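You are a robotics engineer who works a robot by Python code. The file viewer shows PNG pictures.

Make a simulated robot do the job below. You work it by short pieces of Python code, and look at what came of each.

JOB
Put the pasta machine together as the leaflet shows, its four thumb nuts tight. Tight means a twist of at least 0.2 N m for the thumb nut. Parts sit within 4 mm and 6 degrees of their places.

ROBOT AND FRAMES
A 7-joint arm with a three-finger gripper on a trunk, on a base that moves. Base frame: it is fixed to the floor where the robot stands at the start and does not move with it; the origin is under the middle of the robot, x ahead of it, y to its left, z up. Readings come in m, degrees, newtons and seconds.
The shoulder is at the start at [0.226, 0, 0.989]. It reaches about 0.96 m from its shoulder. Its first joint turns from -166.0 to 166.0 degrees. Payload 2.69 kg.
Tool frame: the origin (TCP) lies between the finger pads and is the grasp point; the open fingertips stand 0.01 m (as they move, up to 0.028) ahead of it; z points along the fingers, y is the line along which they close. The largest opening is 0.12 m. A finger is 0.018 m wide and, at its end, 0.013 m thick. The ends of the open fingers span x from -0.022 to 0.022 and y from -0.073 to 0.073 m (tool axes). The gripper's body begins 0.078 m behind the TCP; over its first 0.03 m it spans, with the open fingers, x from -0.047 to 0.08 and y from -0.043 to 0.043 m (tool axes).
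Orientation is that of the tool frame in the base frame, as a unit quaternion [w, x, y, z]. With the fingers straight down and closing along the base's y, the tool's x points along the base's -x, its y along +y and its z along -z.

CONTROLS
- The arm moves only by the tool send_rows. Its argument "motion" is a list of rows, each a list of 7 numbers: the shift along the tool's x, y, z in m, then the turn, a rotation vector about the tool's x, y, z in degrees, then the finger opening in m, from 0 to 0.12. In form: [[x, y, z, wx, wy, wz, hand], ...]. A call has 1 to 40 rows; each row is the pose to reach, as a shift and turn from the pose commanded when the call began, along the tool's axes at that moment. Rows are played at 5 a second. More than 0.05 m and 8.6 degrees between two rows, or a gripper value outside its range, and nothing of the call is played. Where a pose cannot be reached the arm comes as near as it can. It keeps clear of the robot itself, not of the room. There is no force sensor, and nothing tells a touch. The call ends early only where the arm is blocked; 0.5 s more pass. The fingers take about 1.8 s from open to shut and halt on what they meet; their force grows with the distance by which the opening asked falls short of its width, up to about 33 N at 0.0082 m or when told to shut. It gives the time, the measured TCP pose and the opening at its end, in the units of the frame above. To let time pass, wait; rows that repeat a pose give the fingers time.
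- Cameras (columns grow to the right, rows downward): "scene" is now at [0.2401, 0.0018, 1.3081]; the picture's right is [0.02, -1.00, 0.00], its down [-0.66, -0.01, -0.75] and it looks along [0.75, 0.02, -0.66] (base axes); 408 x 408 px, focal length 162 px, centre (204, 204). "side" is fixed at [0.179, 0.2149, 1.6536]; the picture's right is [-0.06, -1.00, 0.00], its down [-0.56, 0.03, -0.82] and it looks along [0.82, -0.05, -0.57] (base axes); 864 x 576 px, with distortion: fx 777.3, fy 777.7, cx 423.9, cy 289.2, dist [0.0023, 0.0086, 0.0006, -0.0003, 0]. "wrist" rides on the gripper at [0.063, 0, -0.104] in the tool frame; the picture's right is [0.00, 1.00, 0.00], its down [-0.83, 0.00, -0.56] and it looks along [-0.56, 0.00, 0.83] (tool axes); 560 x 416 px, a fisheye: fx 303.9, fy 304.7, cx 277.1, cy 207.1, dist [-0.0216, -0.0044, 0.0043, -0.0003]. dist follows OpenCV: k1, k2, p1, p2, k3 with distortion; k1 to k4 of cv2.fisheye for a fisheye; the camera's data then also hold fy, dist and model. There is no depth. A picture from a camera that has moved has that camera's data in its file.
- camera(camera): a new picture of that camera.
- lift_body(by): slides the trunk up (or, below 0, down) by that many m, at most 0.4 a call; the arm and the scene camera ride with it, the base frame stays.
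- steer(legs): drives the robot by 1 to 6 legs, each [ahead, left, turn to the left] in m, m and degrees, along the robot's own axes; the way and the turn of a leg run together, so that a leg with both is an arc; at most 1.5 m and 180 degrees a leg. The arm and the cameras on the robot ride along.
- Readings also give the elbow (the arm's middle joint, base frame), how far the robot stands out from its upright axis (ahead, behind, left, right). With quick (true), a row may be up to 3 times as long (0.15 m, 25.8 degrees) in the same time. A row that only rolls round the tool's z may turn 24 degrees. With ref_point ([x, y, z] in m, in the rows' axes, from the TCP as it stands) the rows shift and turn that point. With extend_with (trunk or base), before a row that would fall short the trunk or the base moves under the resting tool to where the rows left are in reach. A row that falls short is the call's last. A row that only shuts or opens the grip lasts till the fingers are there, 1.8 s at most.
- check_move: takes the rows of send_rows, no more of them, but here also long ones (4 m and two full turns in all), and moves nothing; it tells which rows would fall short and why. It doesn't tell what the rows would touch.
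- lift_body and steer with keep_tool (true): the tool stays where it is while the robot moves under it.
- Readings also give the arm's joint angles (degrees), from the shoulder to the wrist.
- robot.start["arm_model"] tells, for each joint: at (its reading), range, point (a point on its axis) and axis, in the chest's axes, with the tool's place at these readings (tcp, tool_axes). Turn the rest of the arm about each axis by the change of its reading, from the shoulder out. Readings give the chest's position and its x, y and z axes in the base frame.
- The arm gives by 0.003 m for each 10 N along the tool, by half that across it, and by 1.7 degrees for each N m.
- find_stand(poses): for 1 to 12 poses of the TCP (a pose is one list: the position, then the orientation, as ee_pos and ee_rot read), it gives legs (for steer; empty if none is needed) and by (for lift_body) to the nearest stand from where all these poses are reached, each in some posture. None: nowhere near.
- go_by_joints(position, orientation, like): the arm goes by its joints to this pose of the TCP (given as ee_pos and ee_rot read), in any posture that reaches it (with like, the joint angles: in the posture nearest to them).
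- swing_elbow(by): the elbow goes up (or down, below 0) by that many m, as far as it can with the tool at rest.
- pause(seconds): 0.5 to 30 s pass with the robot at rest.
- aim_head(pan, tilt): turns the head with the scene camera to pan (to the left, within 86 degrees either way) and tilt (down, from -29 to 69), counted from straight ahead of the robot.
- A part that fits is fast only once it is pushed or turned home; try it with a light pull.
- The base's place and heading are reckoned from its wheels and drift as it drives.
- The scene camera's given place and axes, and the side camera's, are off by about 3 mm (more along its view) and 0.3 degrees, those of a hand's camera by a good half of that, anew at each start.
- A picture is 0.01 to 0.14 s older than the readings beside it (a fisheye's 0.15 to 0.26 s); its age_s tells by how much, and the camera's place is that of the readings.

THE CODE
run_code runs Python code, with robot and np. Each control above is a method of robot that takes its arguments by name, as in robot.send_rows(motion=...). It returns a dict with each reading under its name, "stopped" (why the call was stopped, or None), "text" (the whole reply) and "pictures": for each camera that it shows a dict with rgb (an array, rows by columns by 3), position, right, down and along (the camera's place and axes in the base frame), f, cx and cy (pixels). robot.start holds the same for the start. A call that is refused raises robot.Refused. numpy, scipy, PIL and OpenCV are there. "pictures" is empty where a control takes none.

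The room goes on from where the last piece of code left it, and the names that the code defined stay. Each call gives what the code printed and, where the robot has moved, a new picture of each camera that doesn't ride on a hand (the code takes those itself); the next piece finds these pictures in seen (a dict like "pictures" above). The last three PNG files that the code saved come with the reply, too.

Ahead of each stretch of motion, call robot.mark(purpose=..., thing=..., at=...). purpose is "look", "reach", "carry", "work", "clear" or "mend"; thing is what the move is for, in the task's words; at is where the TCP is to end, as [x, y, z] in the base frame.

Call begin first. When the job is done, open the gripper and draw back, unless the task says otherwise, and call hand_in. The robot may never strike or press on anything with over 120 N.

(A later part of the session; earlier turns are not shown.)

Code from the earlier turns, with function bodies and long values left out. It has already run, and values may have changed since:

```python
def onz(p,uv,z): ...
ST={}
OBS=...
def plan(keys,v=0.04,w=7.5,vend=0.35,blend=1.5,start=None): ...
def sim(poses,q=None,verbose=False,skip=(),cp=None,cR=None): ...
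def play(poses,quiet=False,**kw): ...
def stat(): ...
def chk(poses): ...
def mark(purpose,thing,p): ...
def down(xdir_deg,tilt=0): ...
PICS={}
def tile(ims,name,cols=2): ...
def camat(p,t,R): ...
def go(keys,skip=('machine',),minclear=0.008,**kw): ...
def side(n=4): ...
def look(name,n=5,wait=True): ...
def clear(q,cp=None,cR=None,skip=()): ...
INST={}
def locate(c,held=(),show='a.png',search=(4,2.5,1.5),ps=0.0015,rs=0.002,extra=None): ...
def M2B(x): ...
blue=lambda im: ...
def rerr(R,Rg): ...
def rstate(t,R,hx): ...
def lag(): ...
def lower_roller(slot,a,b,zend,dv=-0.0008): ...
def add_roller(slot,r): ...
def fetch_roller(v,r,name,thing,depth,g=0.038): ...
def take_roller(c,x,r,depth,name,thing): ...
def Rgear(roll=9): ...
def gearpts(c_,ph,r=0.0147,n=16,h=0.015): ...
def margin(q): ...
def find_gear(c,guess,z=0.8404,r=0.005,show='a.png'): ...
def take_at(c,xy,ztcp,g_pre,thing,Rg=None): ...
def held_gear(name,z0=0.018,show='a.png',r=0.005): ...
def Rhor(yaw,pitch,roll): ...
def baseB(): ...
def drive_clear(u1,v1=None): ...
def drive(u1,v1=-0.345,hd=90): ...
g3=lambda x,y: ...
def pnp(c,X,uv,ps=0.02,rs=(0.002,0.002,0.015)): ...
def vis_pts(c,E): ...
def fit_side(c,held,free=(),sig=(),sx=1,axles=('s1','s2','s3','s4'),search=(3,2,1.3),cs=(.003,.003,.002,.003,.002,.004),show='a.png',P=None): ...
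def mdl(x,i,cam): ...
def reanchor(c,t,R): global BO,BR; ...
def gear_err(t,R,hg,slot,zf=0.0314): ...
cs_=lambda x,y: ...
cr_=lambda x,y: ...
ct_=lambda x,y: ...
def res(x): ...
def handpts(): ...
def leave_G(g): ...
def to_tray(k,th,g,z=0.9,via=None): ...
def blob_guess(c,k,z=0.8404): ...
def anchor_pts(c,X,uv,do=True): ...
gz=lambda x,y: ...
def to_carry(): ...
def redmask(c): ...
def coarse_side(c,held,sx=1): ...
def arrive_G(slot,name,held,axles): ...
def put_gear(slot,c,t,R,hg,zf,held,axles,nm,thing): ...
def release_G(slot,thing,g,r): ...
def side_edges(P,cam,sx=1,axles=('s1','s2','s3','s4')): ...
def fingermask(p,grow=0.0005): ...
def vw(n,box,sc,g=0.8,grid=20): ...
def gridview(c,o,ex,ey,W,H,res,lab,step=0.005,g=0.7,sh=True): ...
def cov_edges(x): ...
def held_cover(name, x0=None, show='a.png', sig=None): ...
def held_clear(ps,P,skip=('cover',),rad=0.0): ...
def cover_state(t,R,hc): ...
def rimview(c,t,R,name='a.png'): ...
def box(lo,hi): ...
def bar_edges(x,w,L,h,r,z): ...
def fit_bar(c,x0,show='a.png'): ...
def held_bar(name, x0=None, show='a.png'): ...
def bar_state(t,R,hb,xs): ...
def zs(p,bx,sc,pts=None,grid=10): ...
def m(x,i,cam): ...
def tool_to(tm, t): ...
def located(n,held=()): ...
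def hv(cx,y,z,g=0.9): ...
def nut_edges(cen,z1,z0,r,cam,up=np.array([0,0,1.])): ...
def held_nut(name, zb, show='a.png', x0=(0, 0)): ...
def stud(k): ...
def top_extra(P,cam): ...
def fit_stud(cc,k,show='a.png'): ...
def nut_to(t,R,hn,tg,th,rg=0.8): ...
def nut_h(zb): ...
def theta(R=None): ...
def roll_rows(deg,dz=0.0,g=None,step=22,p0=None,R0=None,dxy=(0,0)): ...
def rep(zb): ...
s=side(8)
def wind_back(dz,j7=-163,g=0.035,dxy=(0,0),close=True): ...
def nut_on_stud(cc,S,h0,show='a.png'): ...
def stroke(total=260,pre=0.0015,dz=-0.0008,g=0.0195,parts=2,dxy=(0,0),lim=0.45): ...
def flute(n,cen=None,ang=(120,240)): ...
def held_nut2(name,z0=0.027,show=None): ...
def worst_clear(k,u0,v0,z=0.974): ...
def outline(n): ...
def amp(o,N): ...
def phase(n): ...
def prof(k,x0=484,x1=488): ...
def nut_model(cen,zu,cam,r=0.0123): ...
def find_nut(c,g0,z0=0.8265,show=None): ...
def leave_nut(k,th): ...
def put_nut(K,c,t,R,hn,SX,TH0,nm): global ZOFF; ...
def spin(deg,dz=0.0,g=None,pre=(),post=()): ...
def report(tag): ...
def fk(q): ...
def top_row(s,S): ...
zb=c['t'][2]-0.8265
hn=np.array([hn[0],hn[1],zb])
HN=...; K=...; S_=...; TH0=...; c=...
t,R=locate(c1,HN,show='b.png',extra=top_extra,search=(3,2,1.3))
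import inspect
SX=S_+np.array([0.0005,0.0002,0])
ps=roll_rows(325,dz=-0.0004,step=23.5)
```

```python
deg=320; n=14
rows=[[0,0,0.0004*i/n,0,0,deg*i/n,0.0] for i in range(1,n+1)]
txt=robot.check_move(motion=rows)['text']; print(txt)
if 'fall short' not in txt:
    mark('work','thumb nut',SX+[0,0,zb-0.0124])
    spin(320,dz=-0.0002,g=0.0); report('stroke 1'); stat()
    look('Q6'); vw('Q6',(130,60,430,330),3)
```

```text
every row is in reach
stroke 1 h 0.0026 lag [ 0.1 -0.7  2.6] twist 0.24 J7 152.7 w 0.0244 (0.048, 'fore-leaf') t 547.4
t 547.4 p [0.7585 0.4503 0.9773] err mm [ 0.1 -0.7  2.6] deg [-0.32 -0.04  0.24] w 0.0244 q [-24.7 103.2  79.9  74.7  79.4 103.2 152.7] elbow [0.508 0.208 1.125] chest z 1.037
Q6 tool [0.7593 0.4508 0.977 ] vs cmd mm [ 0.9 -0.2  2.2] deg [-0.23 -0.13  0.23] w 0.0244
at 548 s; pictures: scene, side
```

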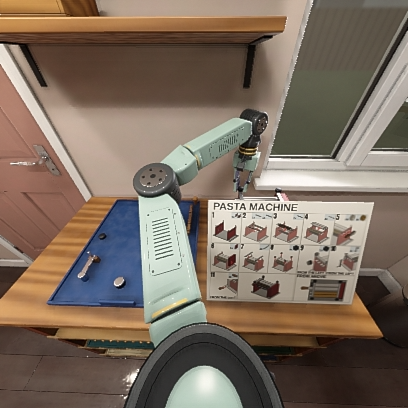

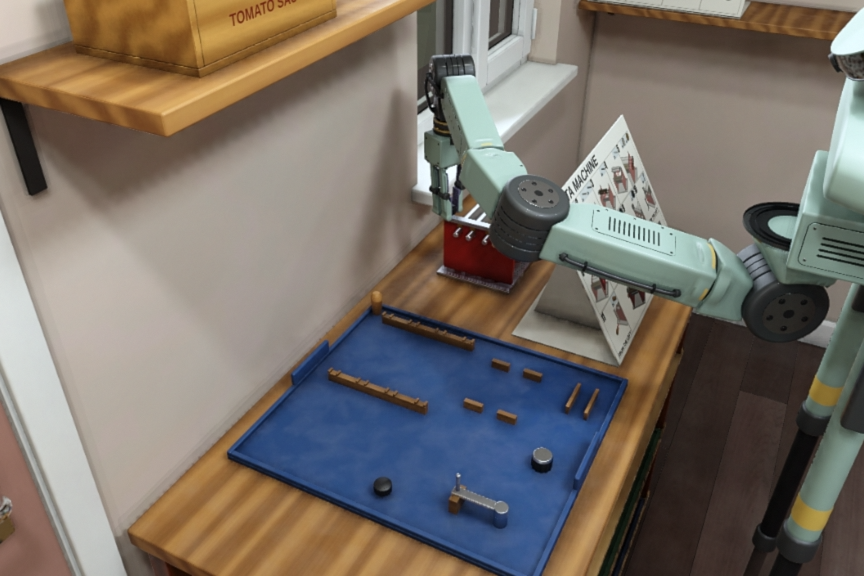

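```python
spin(-320,dz=0.0015,g=0.034,pre=(0.034,)); report('back')
spin(320,dz=-0.0004,g=0.0,pre=(0.0,)); a,b=report('stroke 2 (640)')
if b>0.02:
    spin(-320,dz=0.0004,g=0.034,pre=(0.034,)); report('back')
    spin(320,dz=-0.0004,g=0.0,pre=(0.0,)); a,b=report('stroke 3 (960)')
stat(); look('Q7'); vw('Q7',(130,60,430,330),3)
```

```text
back h 0.0018 lag [0.4 0.3 0.3] twist 0.09 J7 -163.3 w 0.0342 (0.048, 'wrist-bracket') t 551.6
stroke 2 (640) h 0.0018 lag [ 2.4 -0.1  0.7] twist -0.38 J7 153.3 w 0.0241 (0.048, 'wrist-bracket') t 555.7
back h 0.0020 lag [-1.   0.3  0.5] twist -0.02 J7 -163.5 w 0.0338 (0.047, 'wrist-bracket') t 559.4
stroke 3 (960) h 0.0021 lag [ 0.6 -0.2  1. ] twist -0.12 J7 152.9 w 0.0238 (0.047, 'wrist-bracket') t 563.4
t 563.4 p [0.759  0.4509 0.9768] err mm [ 0.6 -0.2  1. ] deg [-0.16 -0.2  -0.12] w 0.0238 q [-24.9 103.2  80.3  75.2  79.3 102.7 152.9] elbow [0.505 0.212 1.125] chest z 1.039
Q7 tool [0.7595 0.4509 0.9766] vs cmd mm [ 1.  -0.1  0.7] deg [-0.09 -0.19 -0.29] w 0.0238
at 564 s; pictures: scene, side
```

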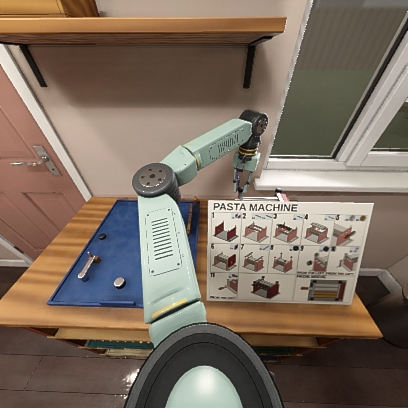

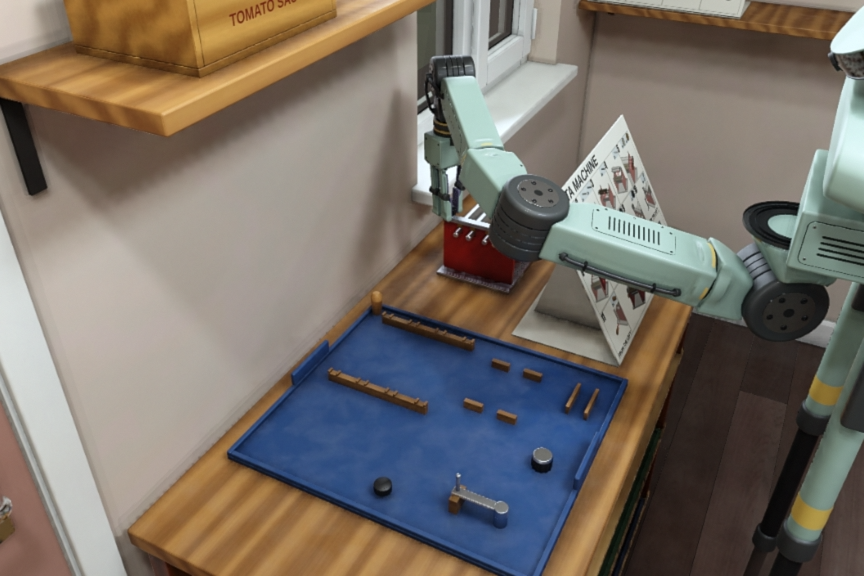

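```python
spin(-320,dz=-0.0003,g=0.034,pre=(0.034,)); report('back')
spin(320,dz=-0.0004,g=0.0,pre=(0.0,)); a,b=report('stroke 4 (1280)')
if b>0.02:
    spin(-320,dz=0.0002,g=0.034,pre=(0.034,)); report('back')
    spin(320,dz=-0.0004,g=0.0,pre=(0.0,)); a,b=report('stroke 5 (1600)')
stat(); look('Q8'); vw('Q8',(130,60,430,330),3)
```

```text
back h -0.0005 lag [-0.1  0.6 -1.3] twist 0.09 J7 -162.9 w 0.0339 (0.046, 'wrist-bracket') t 567.6
stroke 4 (1280) h -0.0004 lag [ 1.4 -0.9 -0.8] twist -0.52 J7 153.2 w 0.0243 (0.045, 'fore-leaf') t 571.5
back h 0.0018 lag [-0.6  1.5  1.2] twist -0.02 J7 -163.4 w 0.034 (0.048, 'wrist-bracket') t 575.2
stroke 5 (1600) h 0.0019 lag [-0.1  0.8  1.7] twist 0.46 J7 152.5 w 0.0242 (0.048, 'wrist-bracket') t 579.1
t 579.1 p [0.7584 0.4518 0.9766] err mm [-0.1  0.8  1.7] deg [ 0.   -0.36  0.46] w 0.0242 q [-25.  103.2  80.1  75.2  79.4 102.6 152.5] elbow [0.506 0.212 1.122] chest z 1.037
Q8 tool [0.7594 0.4518 0.9756] vs cmd mm [0.9 0.8 0.7] deg [ 0.04 -0.25 -0.13] w 0.0242
at 580 s; pictures: scene, side
```

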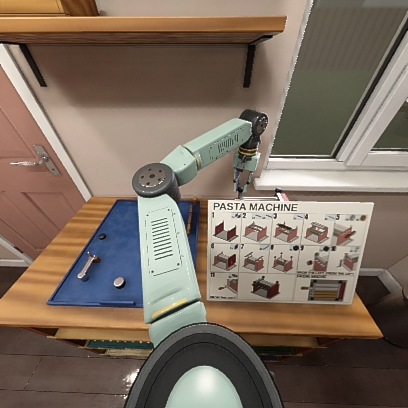

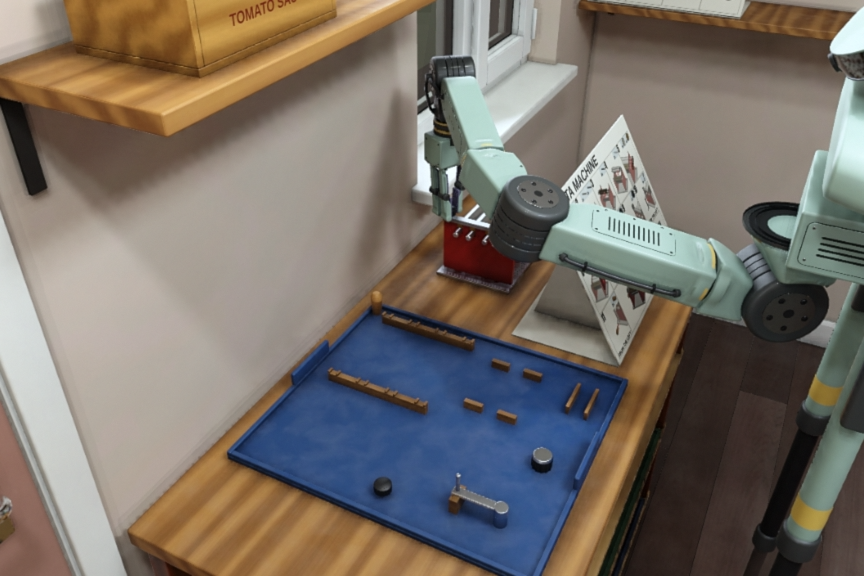

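```python
spin(-160,dz=0.0,g=0.034,pre=(0.034,)); report('back')
spin(115,dz=-0.0001,g=0.0,pre=(0.0,)); report('stroke 6a (1715)'); look('Q9'); phase('Q9')
spin(27,dz=0,g=0.0); report('stroke 6b (1742)'); look('Q10'); phase('Q10')
tile([vw('Q9',(190,110,370,290),4),vw('Q10',(190,110,370,290),4)],'a.png')
```

```text
back h -0.0004 lag [-0.6  1.5 -0.6] twist 0.14 J7 -4.6 w 0.0341 (0.04, 'hand-wall') t 581.9
stroke 6a (1715) h 0.0008 lag [0.5 1.1 0.7] twist -0.04 J7 108.3 w 0.0239 (0.048, 'wrist-bracket') t 584.0
Q9 tool [0.7595 0.4522 0.9764] vs cmd mm [1.1 1.2 1.5] deg [ 0.05 -0.06 -0.26] w 0.0239
   theta -70.1 phase in tool 9.7 in bench 19.9 amp 56
stroke 6b (1742) h 0.0007 lag [0.6 1.1 0.6] twist 0.16 J7 134.9 w 0.0239 (0.048, 'wrist-bracket') t 585.4
Q10 tool [0.7599 0.4526 0.9754] vs cmd mm [1.5 1.6 0.6] deg [ 0.16 -0.32 -0.23] w 0.0239
   theta -97.1 phase in tool 5.1 in bench 2.2 amp 46
at 586 s; pictures: scene, side, a.png
```

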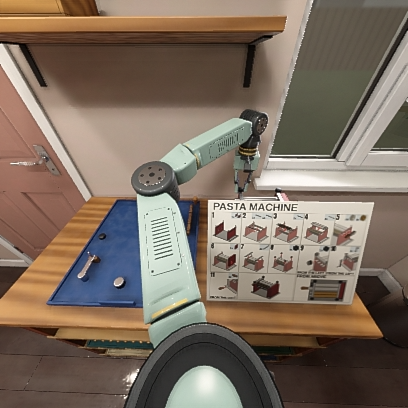

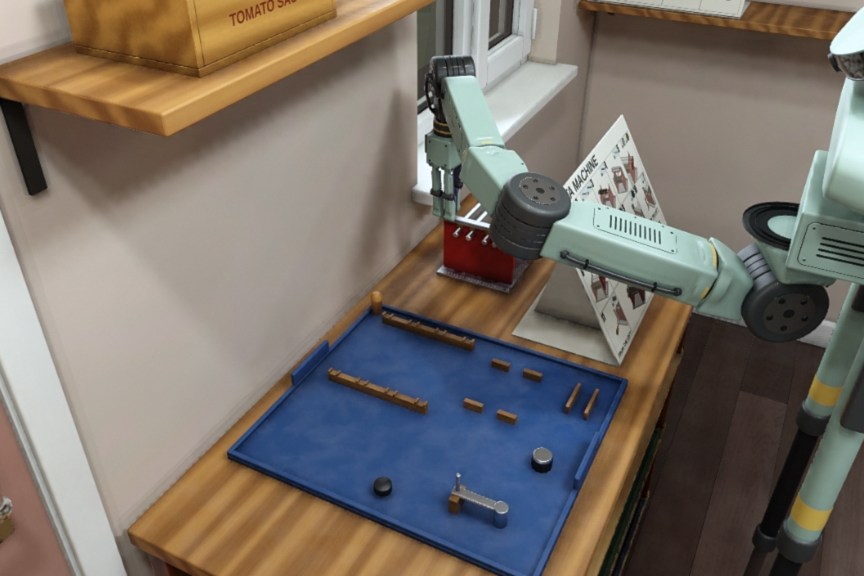

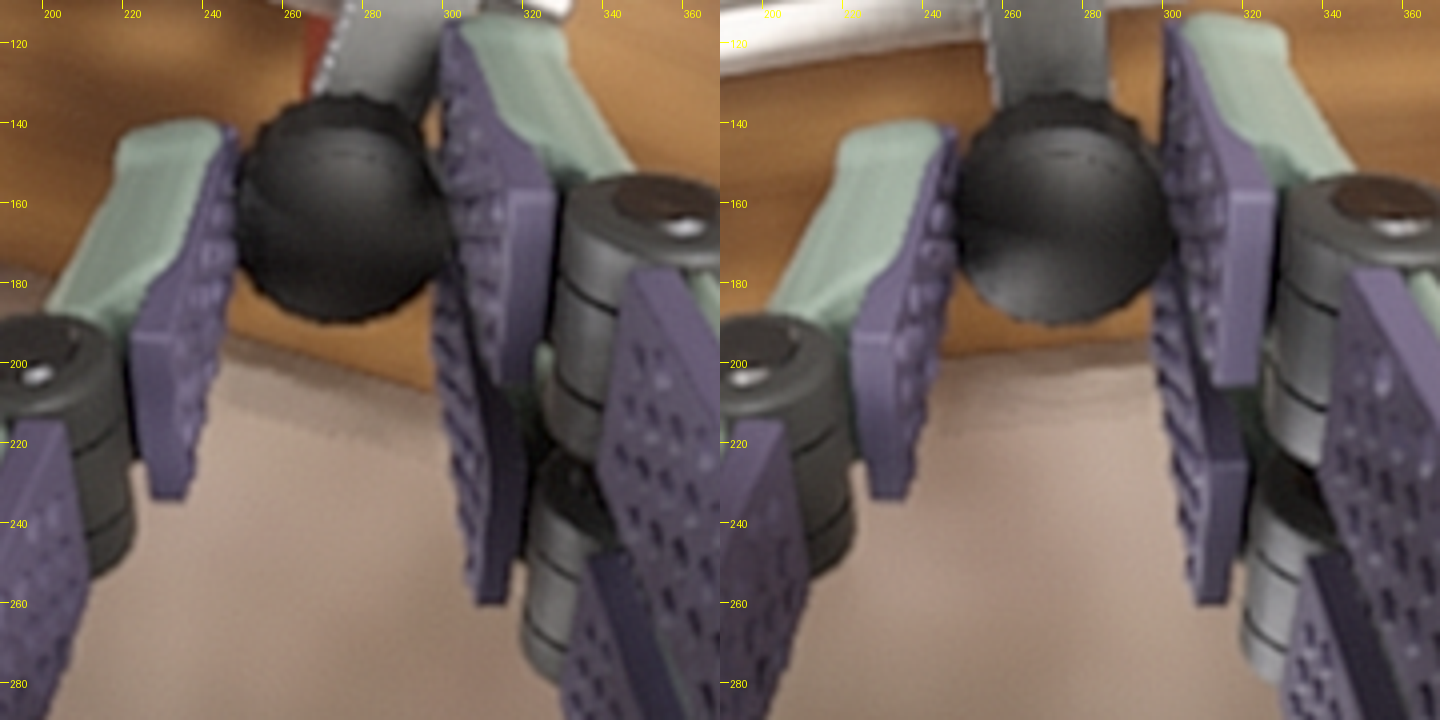

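```python
for n in ['Q3','Q4','Q5','Q6','Q7','Q8','Q9','Q10']:
    print(n,end=''); phase(n); print('     nut in tool',(held_nut2(n)*1000).round(2))
```

```text
Q3   theta -155.0 phase in tool 10.5 in bench 5.5 amp 48
     nut in tool [-0.03  0.33 27.23]
Q4   theta -155.0 phase in tool 9.4 in bench 4.3 amp 42
     nut in tool [-0.01  0.34 27.23]
Q5   theta -155.1 phase in tool 10.2 in bench 5.3 amp 31
     nut in tool [-0.09  0.33 27.24]
Q6   theta -114.6 phase in tool 9.3 in bench 3.9 amp 48
     nut in tool [-0.12  0.34 27.22]
Q7   theta -115.2 phase in tool 12.5 in bench 7.7 amp 46
     nut in tool [ 0.37  0.4  27.21]
Q8   theta -115.0 phase in tool 19.3 in bench 14.3 amp 45
     nut in tool [ 1.49  0.54 27.21]
Q9   theta -70.1 phase in tool 9.7 in bench 19.9 amp 56
     nut in tool [ 1.93  0.52 27.16]
Q10   theta -97.1 phase in tool 5.1 in bench 2.2 amp 46
     nut in tool [ 2.01  0.13 27.14]
at 586 s; pictures: none, as the robot has not moved
```

```python
spin(13,dz=0,g=0.0); report('stroke 6c (1755)'); look('Q11'); phase('Q11')
```

```text
stroke 6c (1755) h 0.0006 lag [0.4 0.5 0.5] twist 0.39 J7 147.5 w 0.0245 (0.047, 'wrist-bracket') t 586.5
Q11 tool [0.7596 0.4519 0.975 ] vs cmd mm [1.1 0.8 0.1] deg [-0.11 -0.32 -0.05] w 0.0245
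   theta -109.9 phase in tool 12.5 in bench 2.4 amp 57
at 587 s; pictures: scene, side
```

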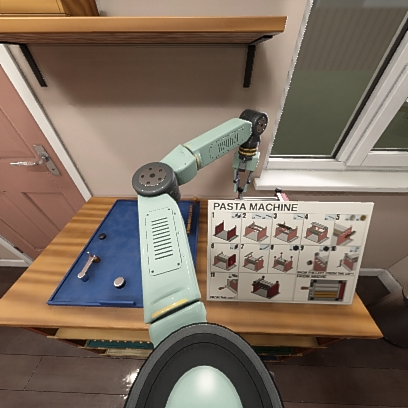

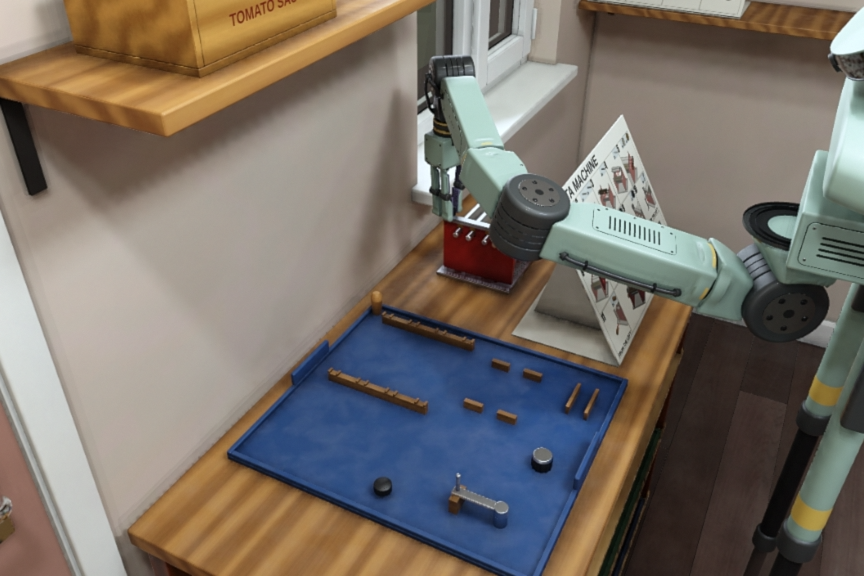

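```python
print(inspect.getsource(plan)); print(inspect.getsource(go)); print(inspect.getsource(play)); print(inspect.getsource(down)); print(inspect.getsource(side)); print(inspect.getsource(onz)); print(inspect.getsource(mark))
s=side('S_n4'); 
print(type(s), s.keys() if isinstance(s,dict) else None)
```

```text
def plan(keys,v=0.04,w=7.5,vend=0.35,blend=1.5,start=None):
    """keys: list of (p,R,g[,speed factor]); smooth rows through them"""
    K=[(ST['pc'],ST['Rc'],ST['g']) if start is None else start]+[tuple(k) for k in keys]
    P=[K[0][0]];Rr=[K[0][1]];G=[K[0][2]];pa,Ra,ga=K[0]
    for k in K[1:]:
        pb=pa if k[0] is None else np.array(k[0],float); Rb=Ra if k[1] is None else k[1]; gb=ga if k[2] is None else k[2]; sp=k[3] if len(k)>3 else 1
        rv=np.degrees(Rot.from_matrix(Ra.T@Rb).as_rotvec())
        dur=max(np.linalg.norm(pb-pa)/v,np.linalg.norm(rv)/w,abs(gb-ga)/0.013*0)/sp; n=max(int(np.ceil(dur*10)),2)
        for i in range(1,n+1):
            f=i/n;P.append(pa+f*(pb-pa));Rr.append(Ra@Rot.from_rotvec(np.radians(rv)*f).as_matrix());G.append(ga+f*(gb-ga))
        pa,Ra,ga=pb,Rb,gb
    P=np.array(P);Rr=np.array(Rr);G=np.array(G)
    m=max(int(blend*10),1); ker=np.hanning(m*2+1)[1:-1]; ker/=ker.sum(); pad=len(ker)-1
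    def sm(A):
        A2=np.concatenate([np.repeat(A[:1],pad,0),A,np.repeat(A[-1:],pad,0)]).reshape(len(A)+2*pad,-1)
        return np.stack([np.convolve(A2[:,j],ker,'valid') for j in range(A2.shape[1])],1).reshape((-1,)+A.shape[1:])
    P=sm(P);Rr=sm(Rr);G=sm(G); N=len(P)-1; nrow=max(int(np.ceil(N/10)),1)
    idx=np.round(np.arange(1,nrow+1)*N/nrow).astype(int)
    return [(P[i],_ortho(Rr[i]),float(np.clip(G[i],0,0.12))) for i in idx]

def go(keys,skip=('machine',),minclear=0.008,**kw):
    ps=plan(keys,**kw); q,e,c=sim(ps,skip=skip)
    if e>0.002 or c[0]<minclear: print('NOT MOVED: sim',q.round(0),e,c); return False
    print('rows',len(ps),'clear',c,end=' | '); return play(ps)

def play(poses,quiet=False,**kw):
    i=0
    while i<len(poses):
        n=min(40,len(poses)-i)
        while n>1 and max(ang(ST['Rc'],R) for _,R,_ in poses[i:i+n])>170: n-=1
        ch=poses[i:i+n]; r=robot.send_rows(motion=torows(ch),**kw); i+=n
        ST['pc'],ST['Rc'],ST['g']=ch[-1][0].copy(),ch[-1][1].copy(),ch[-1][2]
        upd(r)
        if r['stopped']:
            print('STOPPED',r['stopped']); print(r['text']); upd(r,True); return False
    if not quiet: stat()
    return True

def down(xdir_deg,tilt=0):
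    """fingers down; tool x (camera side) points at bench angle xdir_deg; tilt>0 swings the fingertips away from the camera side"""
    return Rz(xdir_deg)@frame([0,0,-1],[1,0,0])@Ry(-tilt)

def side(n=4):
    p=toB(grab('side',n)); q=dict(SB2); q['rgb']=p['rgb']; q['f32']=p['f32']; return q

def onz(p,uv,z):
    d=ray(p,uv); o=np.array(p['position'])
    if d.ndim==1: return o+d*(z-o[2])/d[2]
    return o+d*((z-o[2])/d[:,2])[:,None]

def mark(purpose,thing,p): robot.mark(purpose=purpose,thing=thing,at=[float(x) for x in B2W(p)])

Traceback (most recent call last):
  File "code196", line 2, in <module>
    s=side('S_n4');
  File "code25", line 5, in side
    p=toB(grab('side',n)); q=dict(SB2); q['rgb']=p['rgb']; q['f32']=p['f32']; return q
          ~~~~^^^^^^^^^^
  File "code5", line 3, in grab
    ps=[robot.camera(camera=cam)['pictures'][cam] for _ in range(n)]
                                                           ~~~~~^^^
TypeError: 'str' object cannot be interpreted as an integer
at 587 s; pictures: none, as the robot has not moved
```

```python
s=side(4); PICS['S_n4']=s
for nm,px,z in (('nut',(382,484),0.843),('dial',(541,454),0.8467),('hub',(501,508),0.858),('pin',(458,474),0.885),('grip',(376,295),0.87)):
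    print(nm,onz(s,px,z).round(4))
tile([vw(s,(350,420,570,545),4),vw(s,(340,180,560,330),4)],'a.png',1)
p0=ST['pc']; N1=np.array([0.213,0.283,0.90])
keys=[(p0+[0,0,0.04],None,0.036),(p0+[-0.06,-0.035,0.06],down(-95),0.036),([0.50,0.36,1.03],down(-10),0.036),([0.30,0.30,0.97],down(70),0.036),(N1+[0,0,0.02],down(110),0.036),(N1,down(110),0.036)]
ps=plan(keys); print(len(ps)); print(sim(ps,verbose=True,skip=('machine',)))
```

```text
nut [0.208  0.2827 0.843 ]
dial [0.3539 0.1103 0.8467]
hub [0.2319 0.1204 0.858 ]
pin [0.236  0.1838 0.885 ]
grip [0.5558 0.4936 0.87  ]
34
0 [0.758 0.451 0.978] [-25. 104.  81.  75.  79. 103. 148.] 0.0 (0.049, 'wrist-bracket') [0.5  0.21 1.13]
1 [0.757 0.45  0.997] [-25. 105.  80.  74.  78. 104. 148.] 0.0 (0.049, 'wrist-bracket') [0.51 0.21 1.14]
2 [0.742 0.441 1.018] [-27. 107.  78.  75.  76. 106. 145.] 0.0 (0.054, 'wrist-bracket') [0.5  0.2  1.15]
3 [0.714 0.425 1.029] [-32. 108.  76.  80.  74. 106. 138.] 0.0 (0.07, 'wrist-bracket') [0.47 0.18 1.16]
4 [0.69  0.414 1.034] [-37. 108.  75.  83.  73. 106. 131.] 0.0 (0.066, 'wrist-shelf') [0.45 0.17 1.16]
5 [0.672 0.409 1.034] [-39. 109.  75.  85.  72. 106. 124.] 0.0 (0.065, 'wrist-shelf') [0.43 0.16 1.16]
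6 [0.655 0.404 1.034] [-42. 109.  75.  86.  71. 105. 118.] 0.0 (0.066, 'wrist-shelf') [0.42 0.15 1.16]
7 [0.638 0.399 1.033] [-45. 109.  75.  87.  71. 105. 112.] 0.0 (0.066, 'wrist-shelf') [0.41 0.14 1.16]
8 [0.62  0.394 1.033] [-48. 110.  75.  89.  70. 105. 106.] 0.0 (0.067, 'wrist-shelf') [0.4  0.13 1.17]
9 [0.603 0.389 1.033] [-50. 110.  75.  90.  69. 104. 100.] 0.0 (0.067, 'wrist-shelf') [0.39 0.12 1.17]
10 [0.585 0.384 1.032] [-53. 110.  75.  91.  69. 104.  94.] 0.0 (0.068, 'wrist-shelf') [0.38 0.11 1.17]
11 [0.568 0.379 1.032] [-55. 111.  75.  92.  68. 103.  88.] 0.0 (0.068, 'wrist-shelf') [0.37 0.09 1.17]
12 [0.55  0.374 1.031] [-58. 111.  76.  92.  68. 103.  83.] 0.0 (0.068, 'wrist-shelf') [0.36 0.08 1.17]
13 [0.533 0.369 1.031] [-60. 111.  76.  93.  67. 102.  77.] 0.0 (0.069, 'wrist-shelf') [0.35 0.07 1.18]
14 [0.516 0.364 1.03 ] [-63. 112.  76.  93.  67. 102.  72.] 0.0 (0.069, 'wrist-shelf') [0.34 0.06 1.18]
15 [0.498 0.359 1.029] [-65. 112.  77.  93.  67. 101.  67.] 0.0 (0.071, 'wrist-shelf') [0.34 0.05 1.18]
16 [0.479 0.354 1.024] [-68. 112.  77.  94.  67. 100.  61.] 0.0 (0.076, 'wrist-shelf') [0.33 0.03 1.18]
17 [0.461 0.348 1.018] [-70. 112.  78.  94.  67.  99.  56.] 0.0 (0.082, 'wrist-shelf') [0.32 0.02 1.18]
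18 [0.442 0.343 1.013] [-72. 112.  79.  95.  67.  99.  51.] 0.0 (0.088, 'wrist-shelf') [0.32 0.01 1.18]
19 [0.423 0.337 1.007] [-75. 112.  80.  95.  67.  98.  46.] 0.0 (0.095, 'wrist-shelf') [ 0.31 -0.    1.18]
20 [0.405 0.331 1.001] [-77. 112.  81.  95.  67.  97.  41.] 0.0 (0.101, 'wrist-shelf') [ 0.31 -0.01  1.18]
21 [0.386 0.326 0.996] [-78. 113.  82.  94.  67.  96.  36.] 0.0 (0.108, 'wrist-shelf') [ 0.31 -0.02  1.18]
22 [0.367 0.32  0.99 ] [-80. 113.  83.  94.  67.  95.  31.] 0.0 (0.115, 'wrist-shelf') [ 0.3  -0.03  1.18]
23 [0.349 0.315 0.985] [-82. 113.  84.  93.  67.  94.  27.] 0.0 (0.122, 'wrist-shelf') [ 0.3  -0.04  1.18]
24 [0.33  0.309 0.979] [-83. 113.  85.  92.  67.  94.  22.] 0.0 (0.129, 'wrist-shelf') [ 0.3  -0.05  1.18]
25 [0.311 0.303 0.973] [-84. 113.  86.  91.  67.  93.  17.] 0.0 (0.136, 'wrist-shelf') [ 0.3  -0.06  1.18]
26 [0.294 0.299 0.966] [-85. 112.  88.  90.  68.  92.  12.] 0.0 (0.144, 'wrist-shelf') [ 0.29 -0.06  1.18]
27 [0.277 0.296 0.957] [-86. 112.  89.  89.  68.  91.   7.] 0.0 (0.154, 'wrist-shelf') [ 0.29 -0.07  1.17]
28 [0.261 0.292 0.948] [-86. 112.  91.  88.  68.  90.   2.] 0.0 (0.163, 'wrist-shelf') [ 0.29 -0.07  1.17]
29 [0.245 0.289 0.939] [-87. 111.  93.  86.  68.  89.  -3.] 0.0 (0.173, 'wrist-shelf') [ 0.29 -0.07  1.17]
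30 [0.229 0.286 0.929] [-87. 111.  94.  84.  69.  88.  -8.] 0.0 (0.183, 'wrist-shelf') [ 0.29 -0.07  1.16]
31 [0.217 0.284 0.916] [-87. 110.  96.  83.  69.  87. -12.] 0.0 (0.17, 'hand-bench') [ 0.29 -0.07  1.16]
32 [0.213 0.283 0.902] [-87. 109.  97.  83.  70.  86. -14.] 0.0 (0.157, 'hand-bench') [ 0.28 -0.07  1.15]
33 [0.213 0.283 0.9  ] [-87. 109.  97.  84.  70.  86. -14.] 0.0 (0.155, 'hand-bench') [ 0.28 -0.07  1.15]
(array([-87.1147, 109.1901,  97.0572,  83.5455,  70.0777,  85.523 , -13.9632]), np.float64(0.0), (0.049, 'wrist-bracket', 0))
at 587 s; pictures: a.png
```

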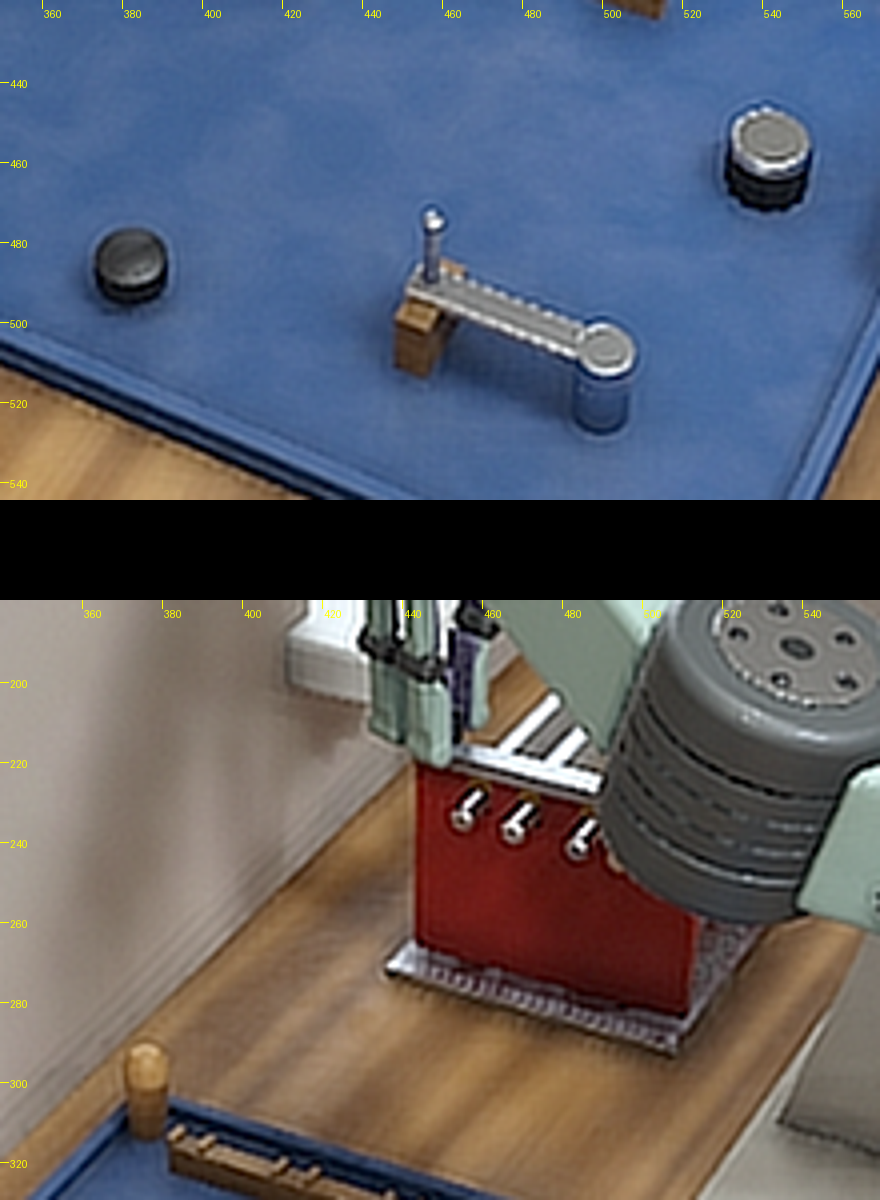

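```python
p0=ST['pc'].copy(); N1=np.array([0.211,0.283,0.90])
mark('clear','thumb nut',p0+[0,0,0.04])
play([(p0,ST['Rc'],0.036)],quiet=True)
S=stud('LR'); INST['nutLR']=('cyl',[S[0],S[1],0.008],[S[0],S[1],0.0255],0.0125)
keys=[(p0+[0,0,0.04],None,0.036),(p0+[-0.06,-0.035,0.06],down(-92),0.036),([0.50,0.36,1.03],down(-25),0.036),([0.30,0.305,0.97],down(45),0.036),(N1+[0,0,0.02],down(75),0.036),(N1,down(75),0.036,0.6)]
ps=plan(keys); print(len(ps),sim(ps,skip=('machine',)))
if play(ps[:3],quiet=True):
    mark('reach','thumb nut',[N1[0],N1[1],0.8578]); play(ps[3:])
c=look('R1'); vw('R1',(0,0,560,416),2).save('a.png')
```

```text
30 (array([-87.4414, 104.9462,  92.2363,  83.1992,  74.8925,  89.609 ,  20.0757]), np.float64(0.0), (0.049, 'wrist-bracket', 0))
t 594.9 p [0.2099 0.285  0.8998] err mm [-1.1  2.  -0.2] deg [-0.15 -0.18 -0.22] w 0.0359 q [-87.1 104.7  92.3  82.7  75.   89.8  20.5] elbow [ 0.278 -0.072  1.127] chest z 1.039
R1 tool [0.2098 0.2847 0.8999] vs cmd mm [-1.2  1.7 -0.1] deg [-0.22  0.04 -0.36] w 0.0359
at 595 s; pictures: scene, side, a.png
```

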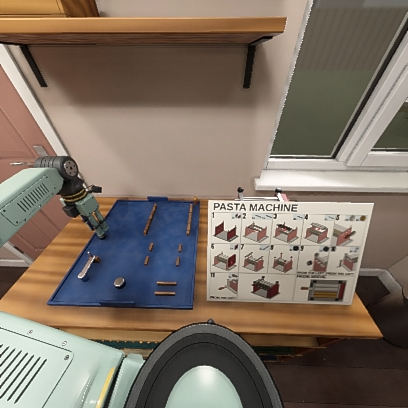

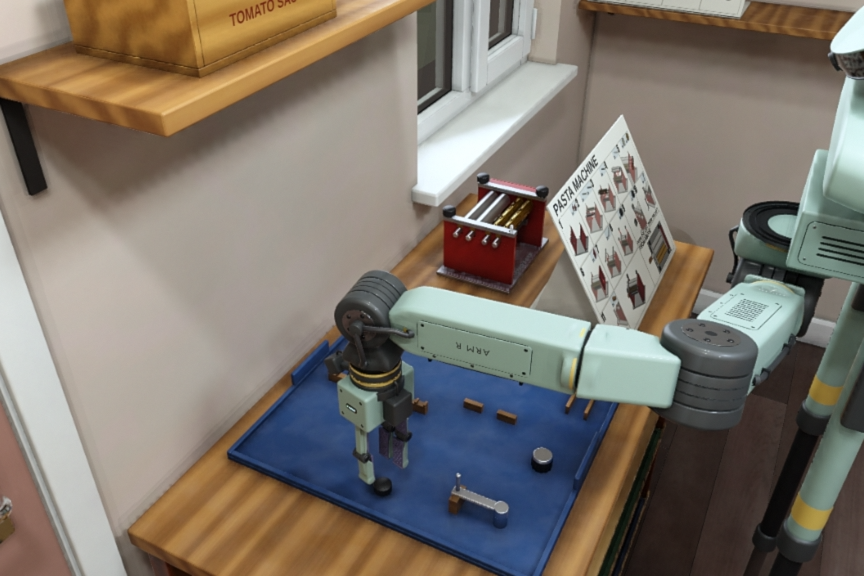

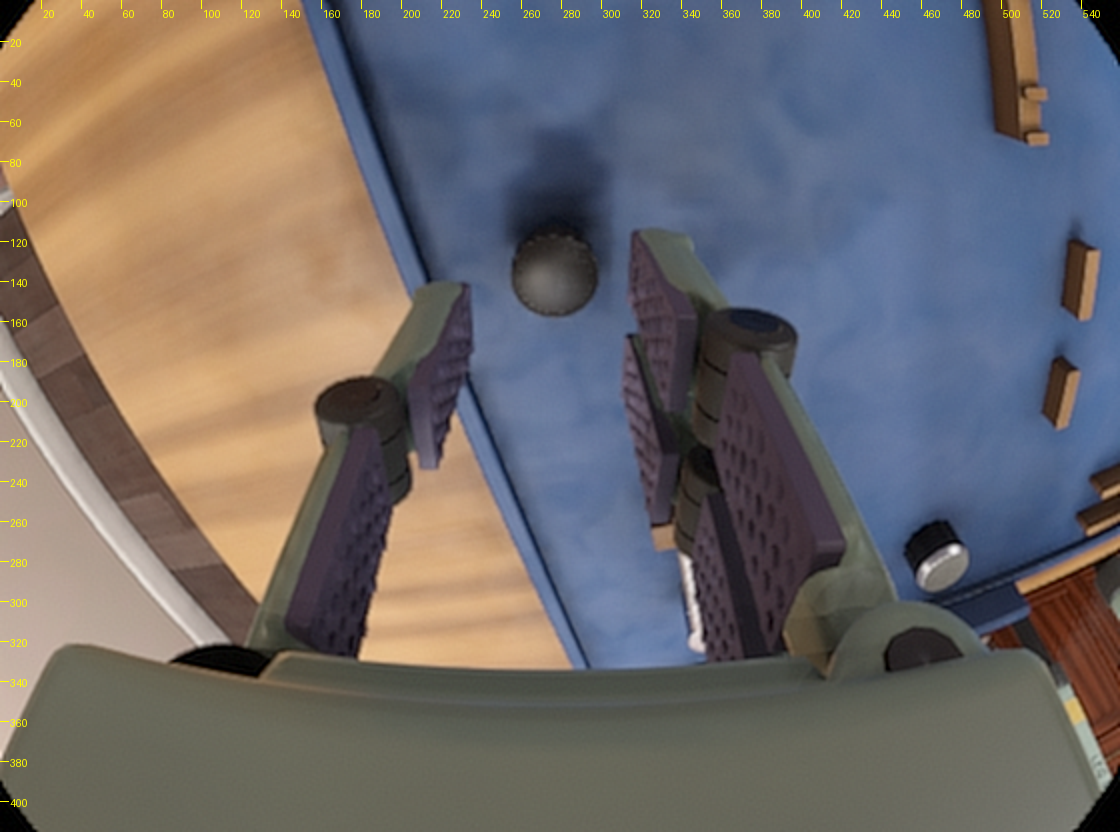

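```python
x=find_nut(c,onz(c,(277,137),0.843),show='a.png'); print(x, c['t'])
print('dial from hand cam',onz(c,(470,284),0.8467))
s=side(6); PICS['S_m3']=s
vw(s,(420,160,570,300),7).save('b.png')
```

```text
n 25 med px 0.07 x [0.211  0.2836 0.0124] sd [0.0001 0.0001 0.0001]
[0.211  0.2836 0.0124] [0.2098 0.2847 0.8999]
dial from hand cam [0.353  0.1093 0.8467]
at 595 s; pictures: a.png, b.png
```

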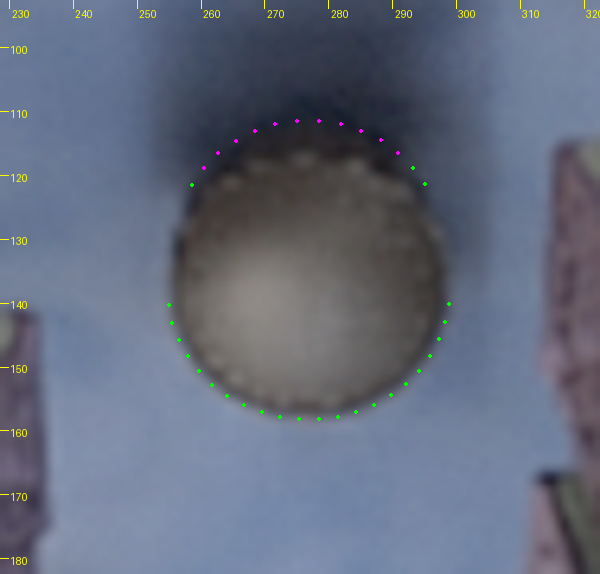

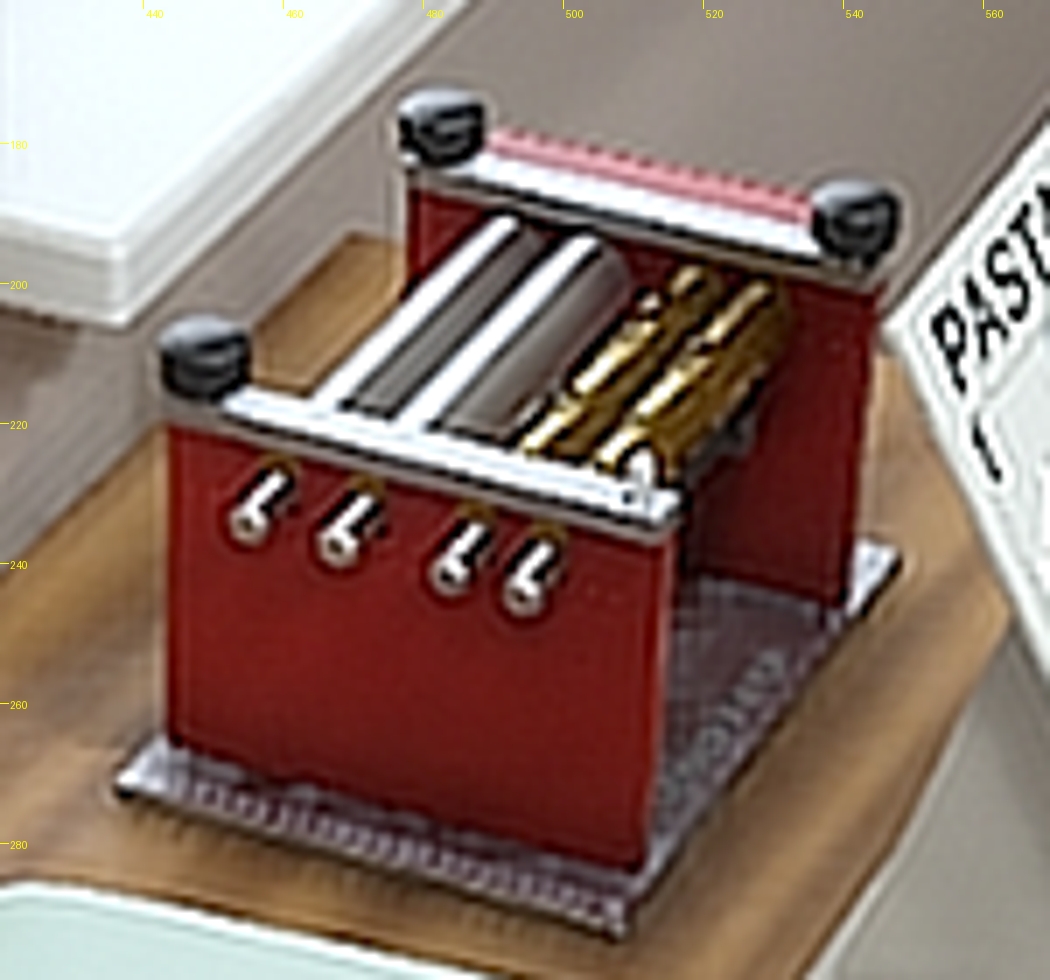

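```python
take_at(c,x,0.8578,0.034,'thumb nut',down(75))
c2=look('R2',wait=False); zb=c2['t'][2]-0.8265; h=held_nut2('R2',zb-0.0045,show='a.png'); print(zb,h, ST['w'])
print(HN if not isinstance(HN,np.ndarray) else HN.shape)
K='LF'; S_=M2B(stud(K)); TH0=187
p0=ST['pc']; P1=S_+[0,0,0.030+zb]
keys=[(p0+[0,0,0.03],None,None),([0.30,0.30,0.98],down(95),None),([0.55,0.33,1.035],down(145),None),(P1+[-0.03,0,0.015],down(TH0-4),None),(P1,down(TH0),None,0.6)]
ps=plan(keys); print(len(ps),sim(ps,verbose=True,skip=('machine',)))
```

```text
rows 5 clear (0.112, 'hand-bench', 4) | t 596.7 p [0.2095 0.2829 0.8571] err mm [-2.7  1.  -0.8] deg [ 0.03 -0.02 -0.18] w 0.0345 q [-87.6 101.7  94.9  84.7  77.7  86.1  19. ] elbow [ 0.272 -0.071  1.111] chest z 1.039
t 597.7 p [0.2095 0.2829 0.8567] err mm [-2.7  1.  -1.2] deg [ 0.03 -0.02 -0.18] w 0.0243 q [-87.6 101.7  94.9  84.7  77.8  86.1  19. ] elbow [ 0.272 -0.071  1.111] chest z 1.039
R2 tool [0.2105 0.2831 0.8572] vs cmd mm [-1.7  1.2 -0.7] deg [ 0.08  0.   -0.13] w 0.0243
0.03073573542749064 [0.0002 0.0003 0.0262] 0.0243
[('cyl', [0, 0, np.float64(0.014780807704606005)], [0, 0, np.float64(0.027780807704606007)], 0.013)]
0 [0.212 0.282 0.861] [-88. 102.  95.  86.  78.  86.  18.] 0.0 (0.115, 'hand-bench') [ 0.27 -0.08  1.11]
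1 [0.215 0.282 0.878] [-88. 103.  94.  85.  76.  87.  18.] 0.0 (0.132, 'hand-bench') [ 0.27 -0.08  1.12]
2 [0.231 0.286 0.907] [-88. 106.  92.  87.  74.  89.  12.] 0.0 (0.162, 'hand-bench') [ 0.28 -0.07  1.14]
3 [0.255 0.291 0.933] [-87. 108.  90.  88.  72.  90.   4.] 0.0 (0.179, 'wrist-shelf') [ 0.28 -0.07  1.15]
4 [0.282 0.296 0.96 ] [-86. 111.  88.  90.  69.  92.  -5.] 0.0 (0.151, 'wrist-shelf') [ 0.29 -0.06  1.17]
5 [0.309 0.301 0.979] [-85. 114.  87.  92.  66.  92. -14.] 0.0 (0.131, 'wrist-shelf') [ 0.3  -0.06  1.19]
6 [0.345 0.305 0.99 ] [-84. 116.  86.  94.  64.  92. -25.] 0.0 (0.12, 'wrist-shelf') [ 0.31 -0.05  1.2 ]
7 [0.382 0.31  0.998] [-82. 119.  86.  97.  61.  90. -37.] 0.0 (0.11, 'wrist-shelf') [ 0.31 -0.05  1.21]
8 [0.416 0.314 1.005] [-80. 121.  85.  99.  59.  89. -47.] 0.0 (0.102, 'wrist-shelf') [ 0.32 -0.04  1.23]
9 [0.453 0.318 1.014] [-78. 124.  85. 101.  56.  88. -59.] 0.0 (0.093, 'wrist-shelf') [ 0.34 -0.02  1.24]
10 [0.487 0.322 1.021] [-75. 124.  84. 101.  56.  89. -70.] 0.0 (0.085, 'wrist-shelf') [ 0.34 -0.01  1.24]
11 [0.524 0.327 1.029] [-71. 124.  82. 102.  55.  90. -83.] 0.0 (0.076, 'wrist-shelf') [0.35 0.01 1.24]
12 [0.557 0.329 1.034] [-67. 124.  81. 102.  55.  91. -94.] 0.0 (0.071, 'wrist-shelf') [0.36 0.02 1.24]
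13 [0.592 0.329 1.034] [ -63.  124.   81.  103.   55.   91. -106.] 0.0 (0.07, 'wrist-shelf') [0.37 0.04 1.25]
14 [0.627 0.328 1.033] [ -59.  124.   80.  103.   55.   90. -118.] 0.0 (0.066, 'hand-leaf') [0.39 0.06 1.25]
15 [0.659 0.328 1.032] [ -55.  124.   81.  103.   55.   90. -129.] 0.0 (0.066, 'hand-leaf') [0.4  0.08 1.24]
16 [0.694 0.327 1.031] [ -50.  124.   81.  102.   55.   90. -140.] 0.0 (0.066, 'hand-leaf') [0.42 0.1  1.24]
17 [0.723 0.326 1.029] [ -46.  124.   82.  102.   55.   90. -149.] 0.0 (0.065, 'hand-leaf') [0.43 0.11 1.24]
18 [0.747 0.326 1.021] [ -42.  124.   84.  101.   56.   89. -156.] 0.0 (0.061, 'hand-leaf') [0.45 0.12 1.24]
19 [0.758 0.326 1.016] [ -40.  124.   85.  101.   56.   88. -158.] 0.0 (0.059, 'hand-leaf') [0.46 0.13 1.24]
20 [0.759 0.326 1.015] [ -40.  124.   85.  101.   56.   88. -159.] 0.0 (0.058, 'hand-leaf') [0.46 0.13 1.24]
21 (array([ -40.0353,  124.    ,   84.8042,  101.0743,   55.7032,   88.0676, -158.5495]), np.float64(0.0), (0.058, 'hand-leaf', 20))
at 598 s; pictures: scene, side, a.png
```

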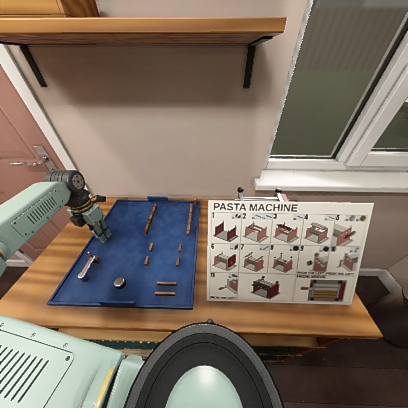

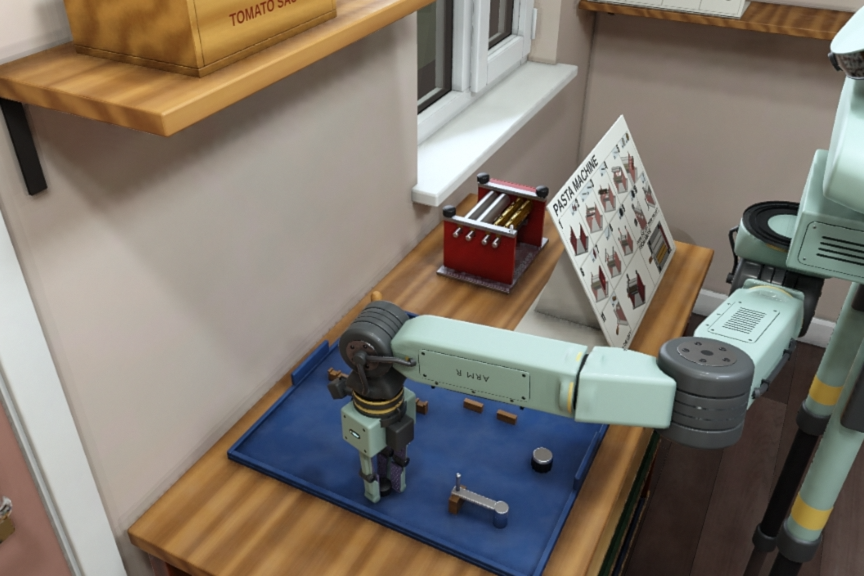

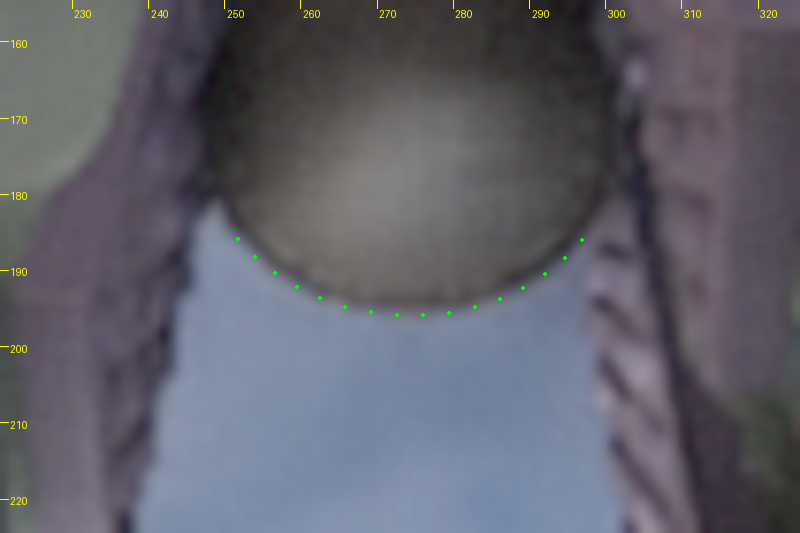

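```python
hn=np.array([h[0],h[1],zb]); HN=[('cyl',[0,0,zb-0.017],[0,0,zb-0.004],0.013)]
mark('carry','thumb nut',S_+[0,0,zb-0.009])
TH0=190
keys=[(p0+[0,0,0.03],None,None),([0.30,0.30,0.98],down(96),None),([0.55,0.33,1.035],down(147),None),(P1+[-0.03,0,0.015],down(TH0-4),None),(P1,down(TH0),None,0.6)]
if go(keys):
    c=look('R3'); t,R=locate(c,HN,extra=top_extra); print('nut - stud',((t+R@hn-S_)*1000).round(1), rerr(R,down(TH0)))
    print(held_nut2('R3',zb-0.0045))
    import copy
    cc=camat(PICS['R3'],t,R) if False else None
```

```text
rows 21 clear (0.058, 'hand-leaf', 19) | t 602.3 p [0.7594 0.3277 1.015 ] err mm [ 0.2  1.7 -0.3] deg [ 0.07 -0.22  0.17] w 0.0243 q [ -38.9  117.6   80.1  100.4   61.    93.7 -164.6] elbow [0.449 0.145 1.209] chest z 1.037
R3 tool [0.7596 0.3282 1.0152] vs cmd mm [ 0.4  2.2 -0. ] deg [-0.05 -0.18  0.07] w 0.0243
locate: n 69 corr mm [ 0.2 -0.1 -0.1] deg [ 0.18 -0.01  0.12] tool in frame [-0.0777 -0.0608  0.081 ]
nut - stud [ 0.6  2.4 29.9] [ 0.14 -0.2   0.19]
[-0.0002  0.0007  0.0263]
at 603 s; pictures: scene, side, a.png
```

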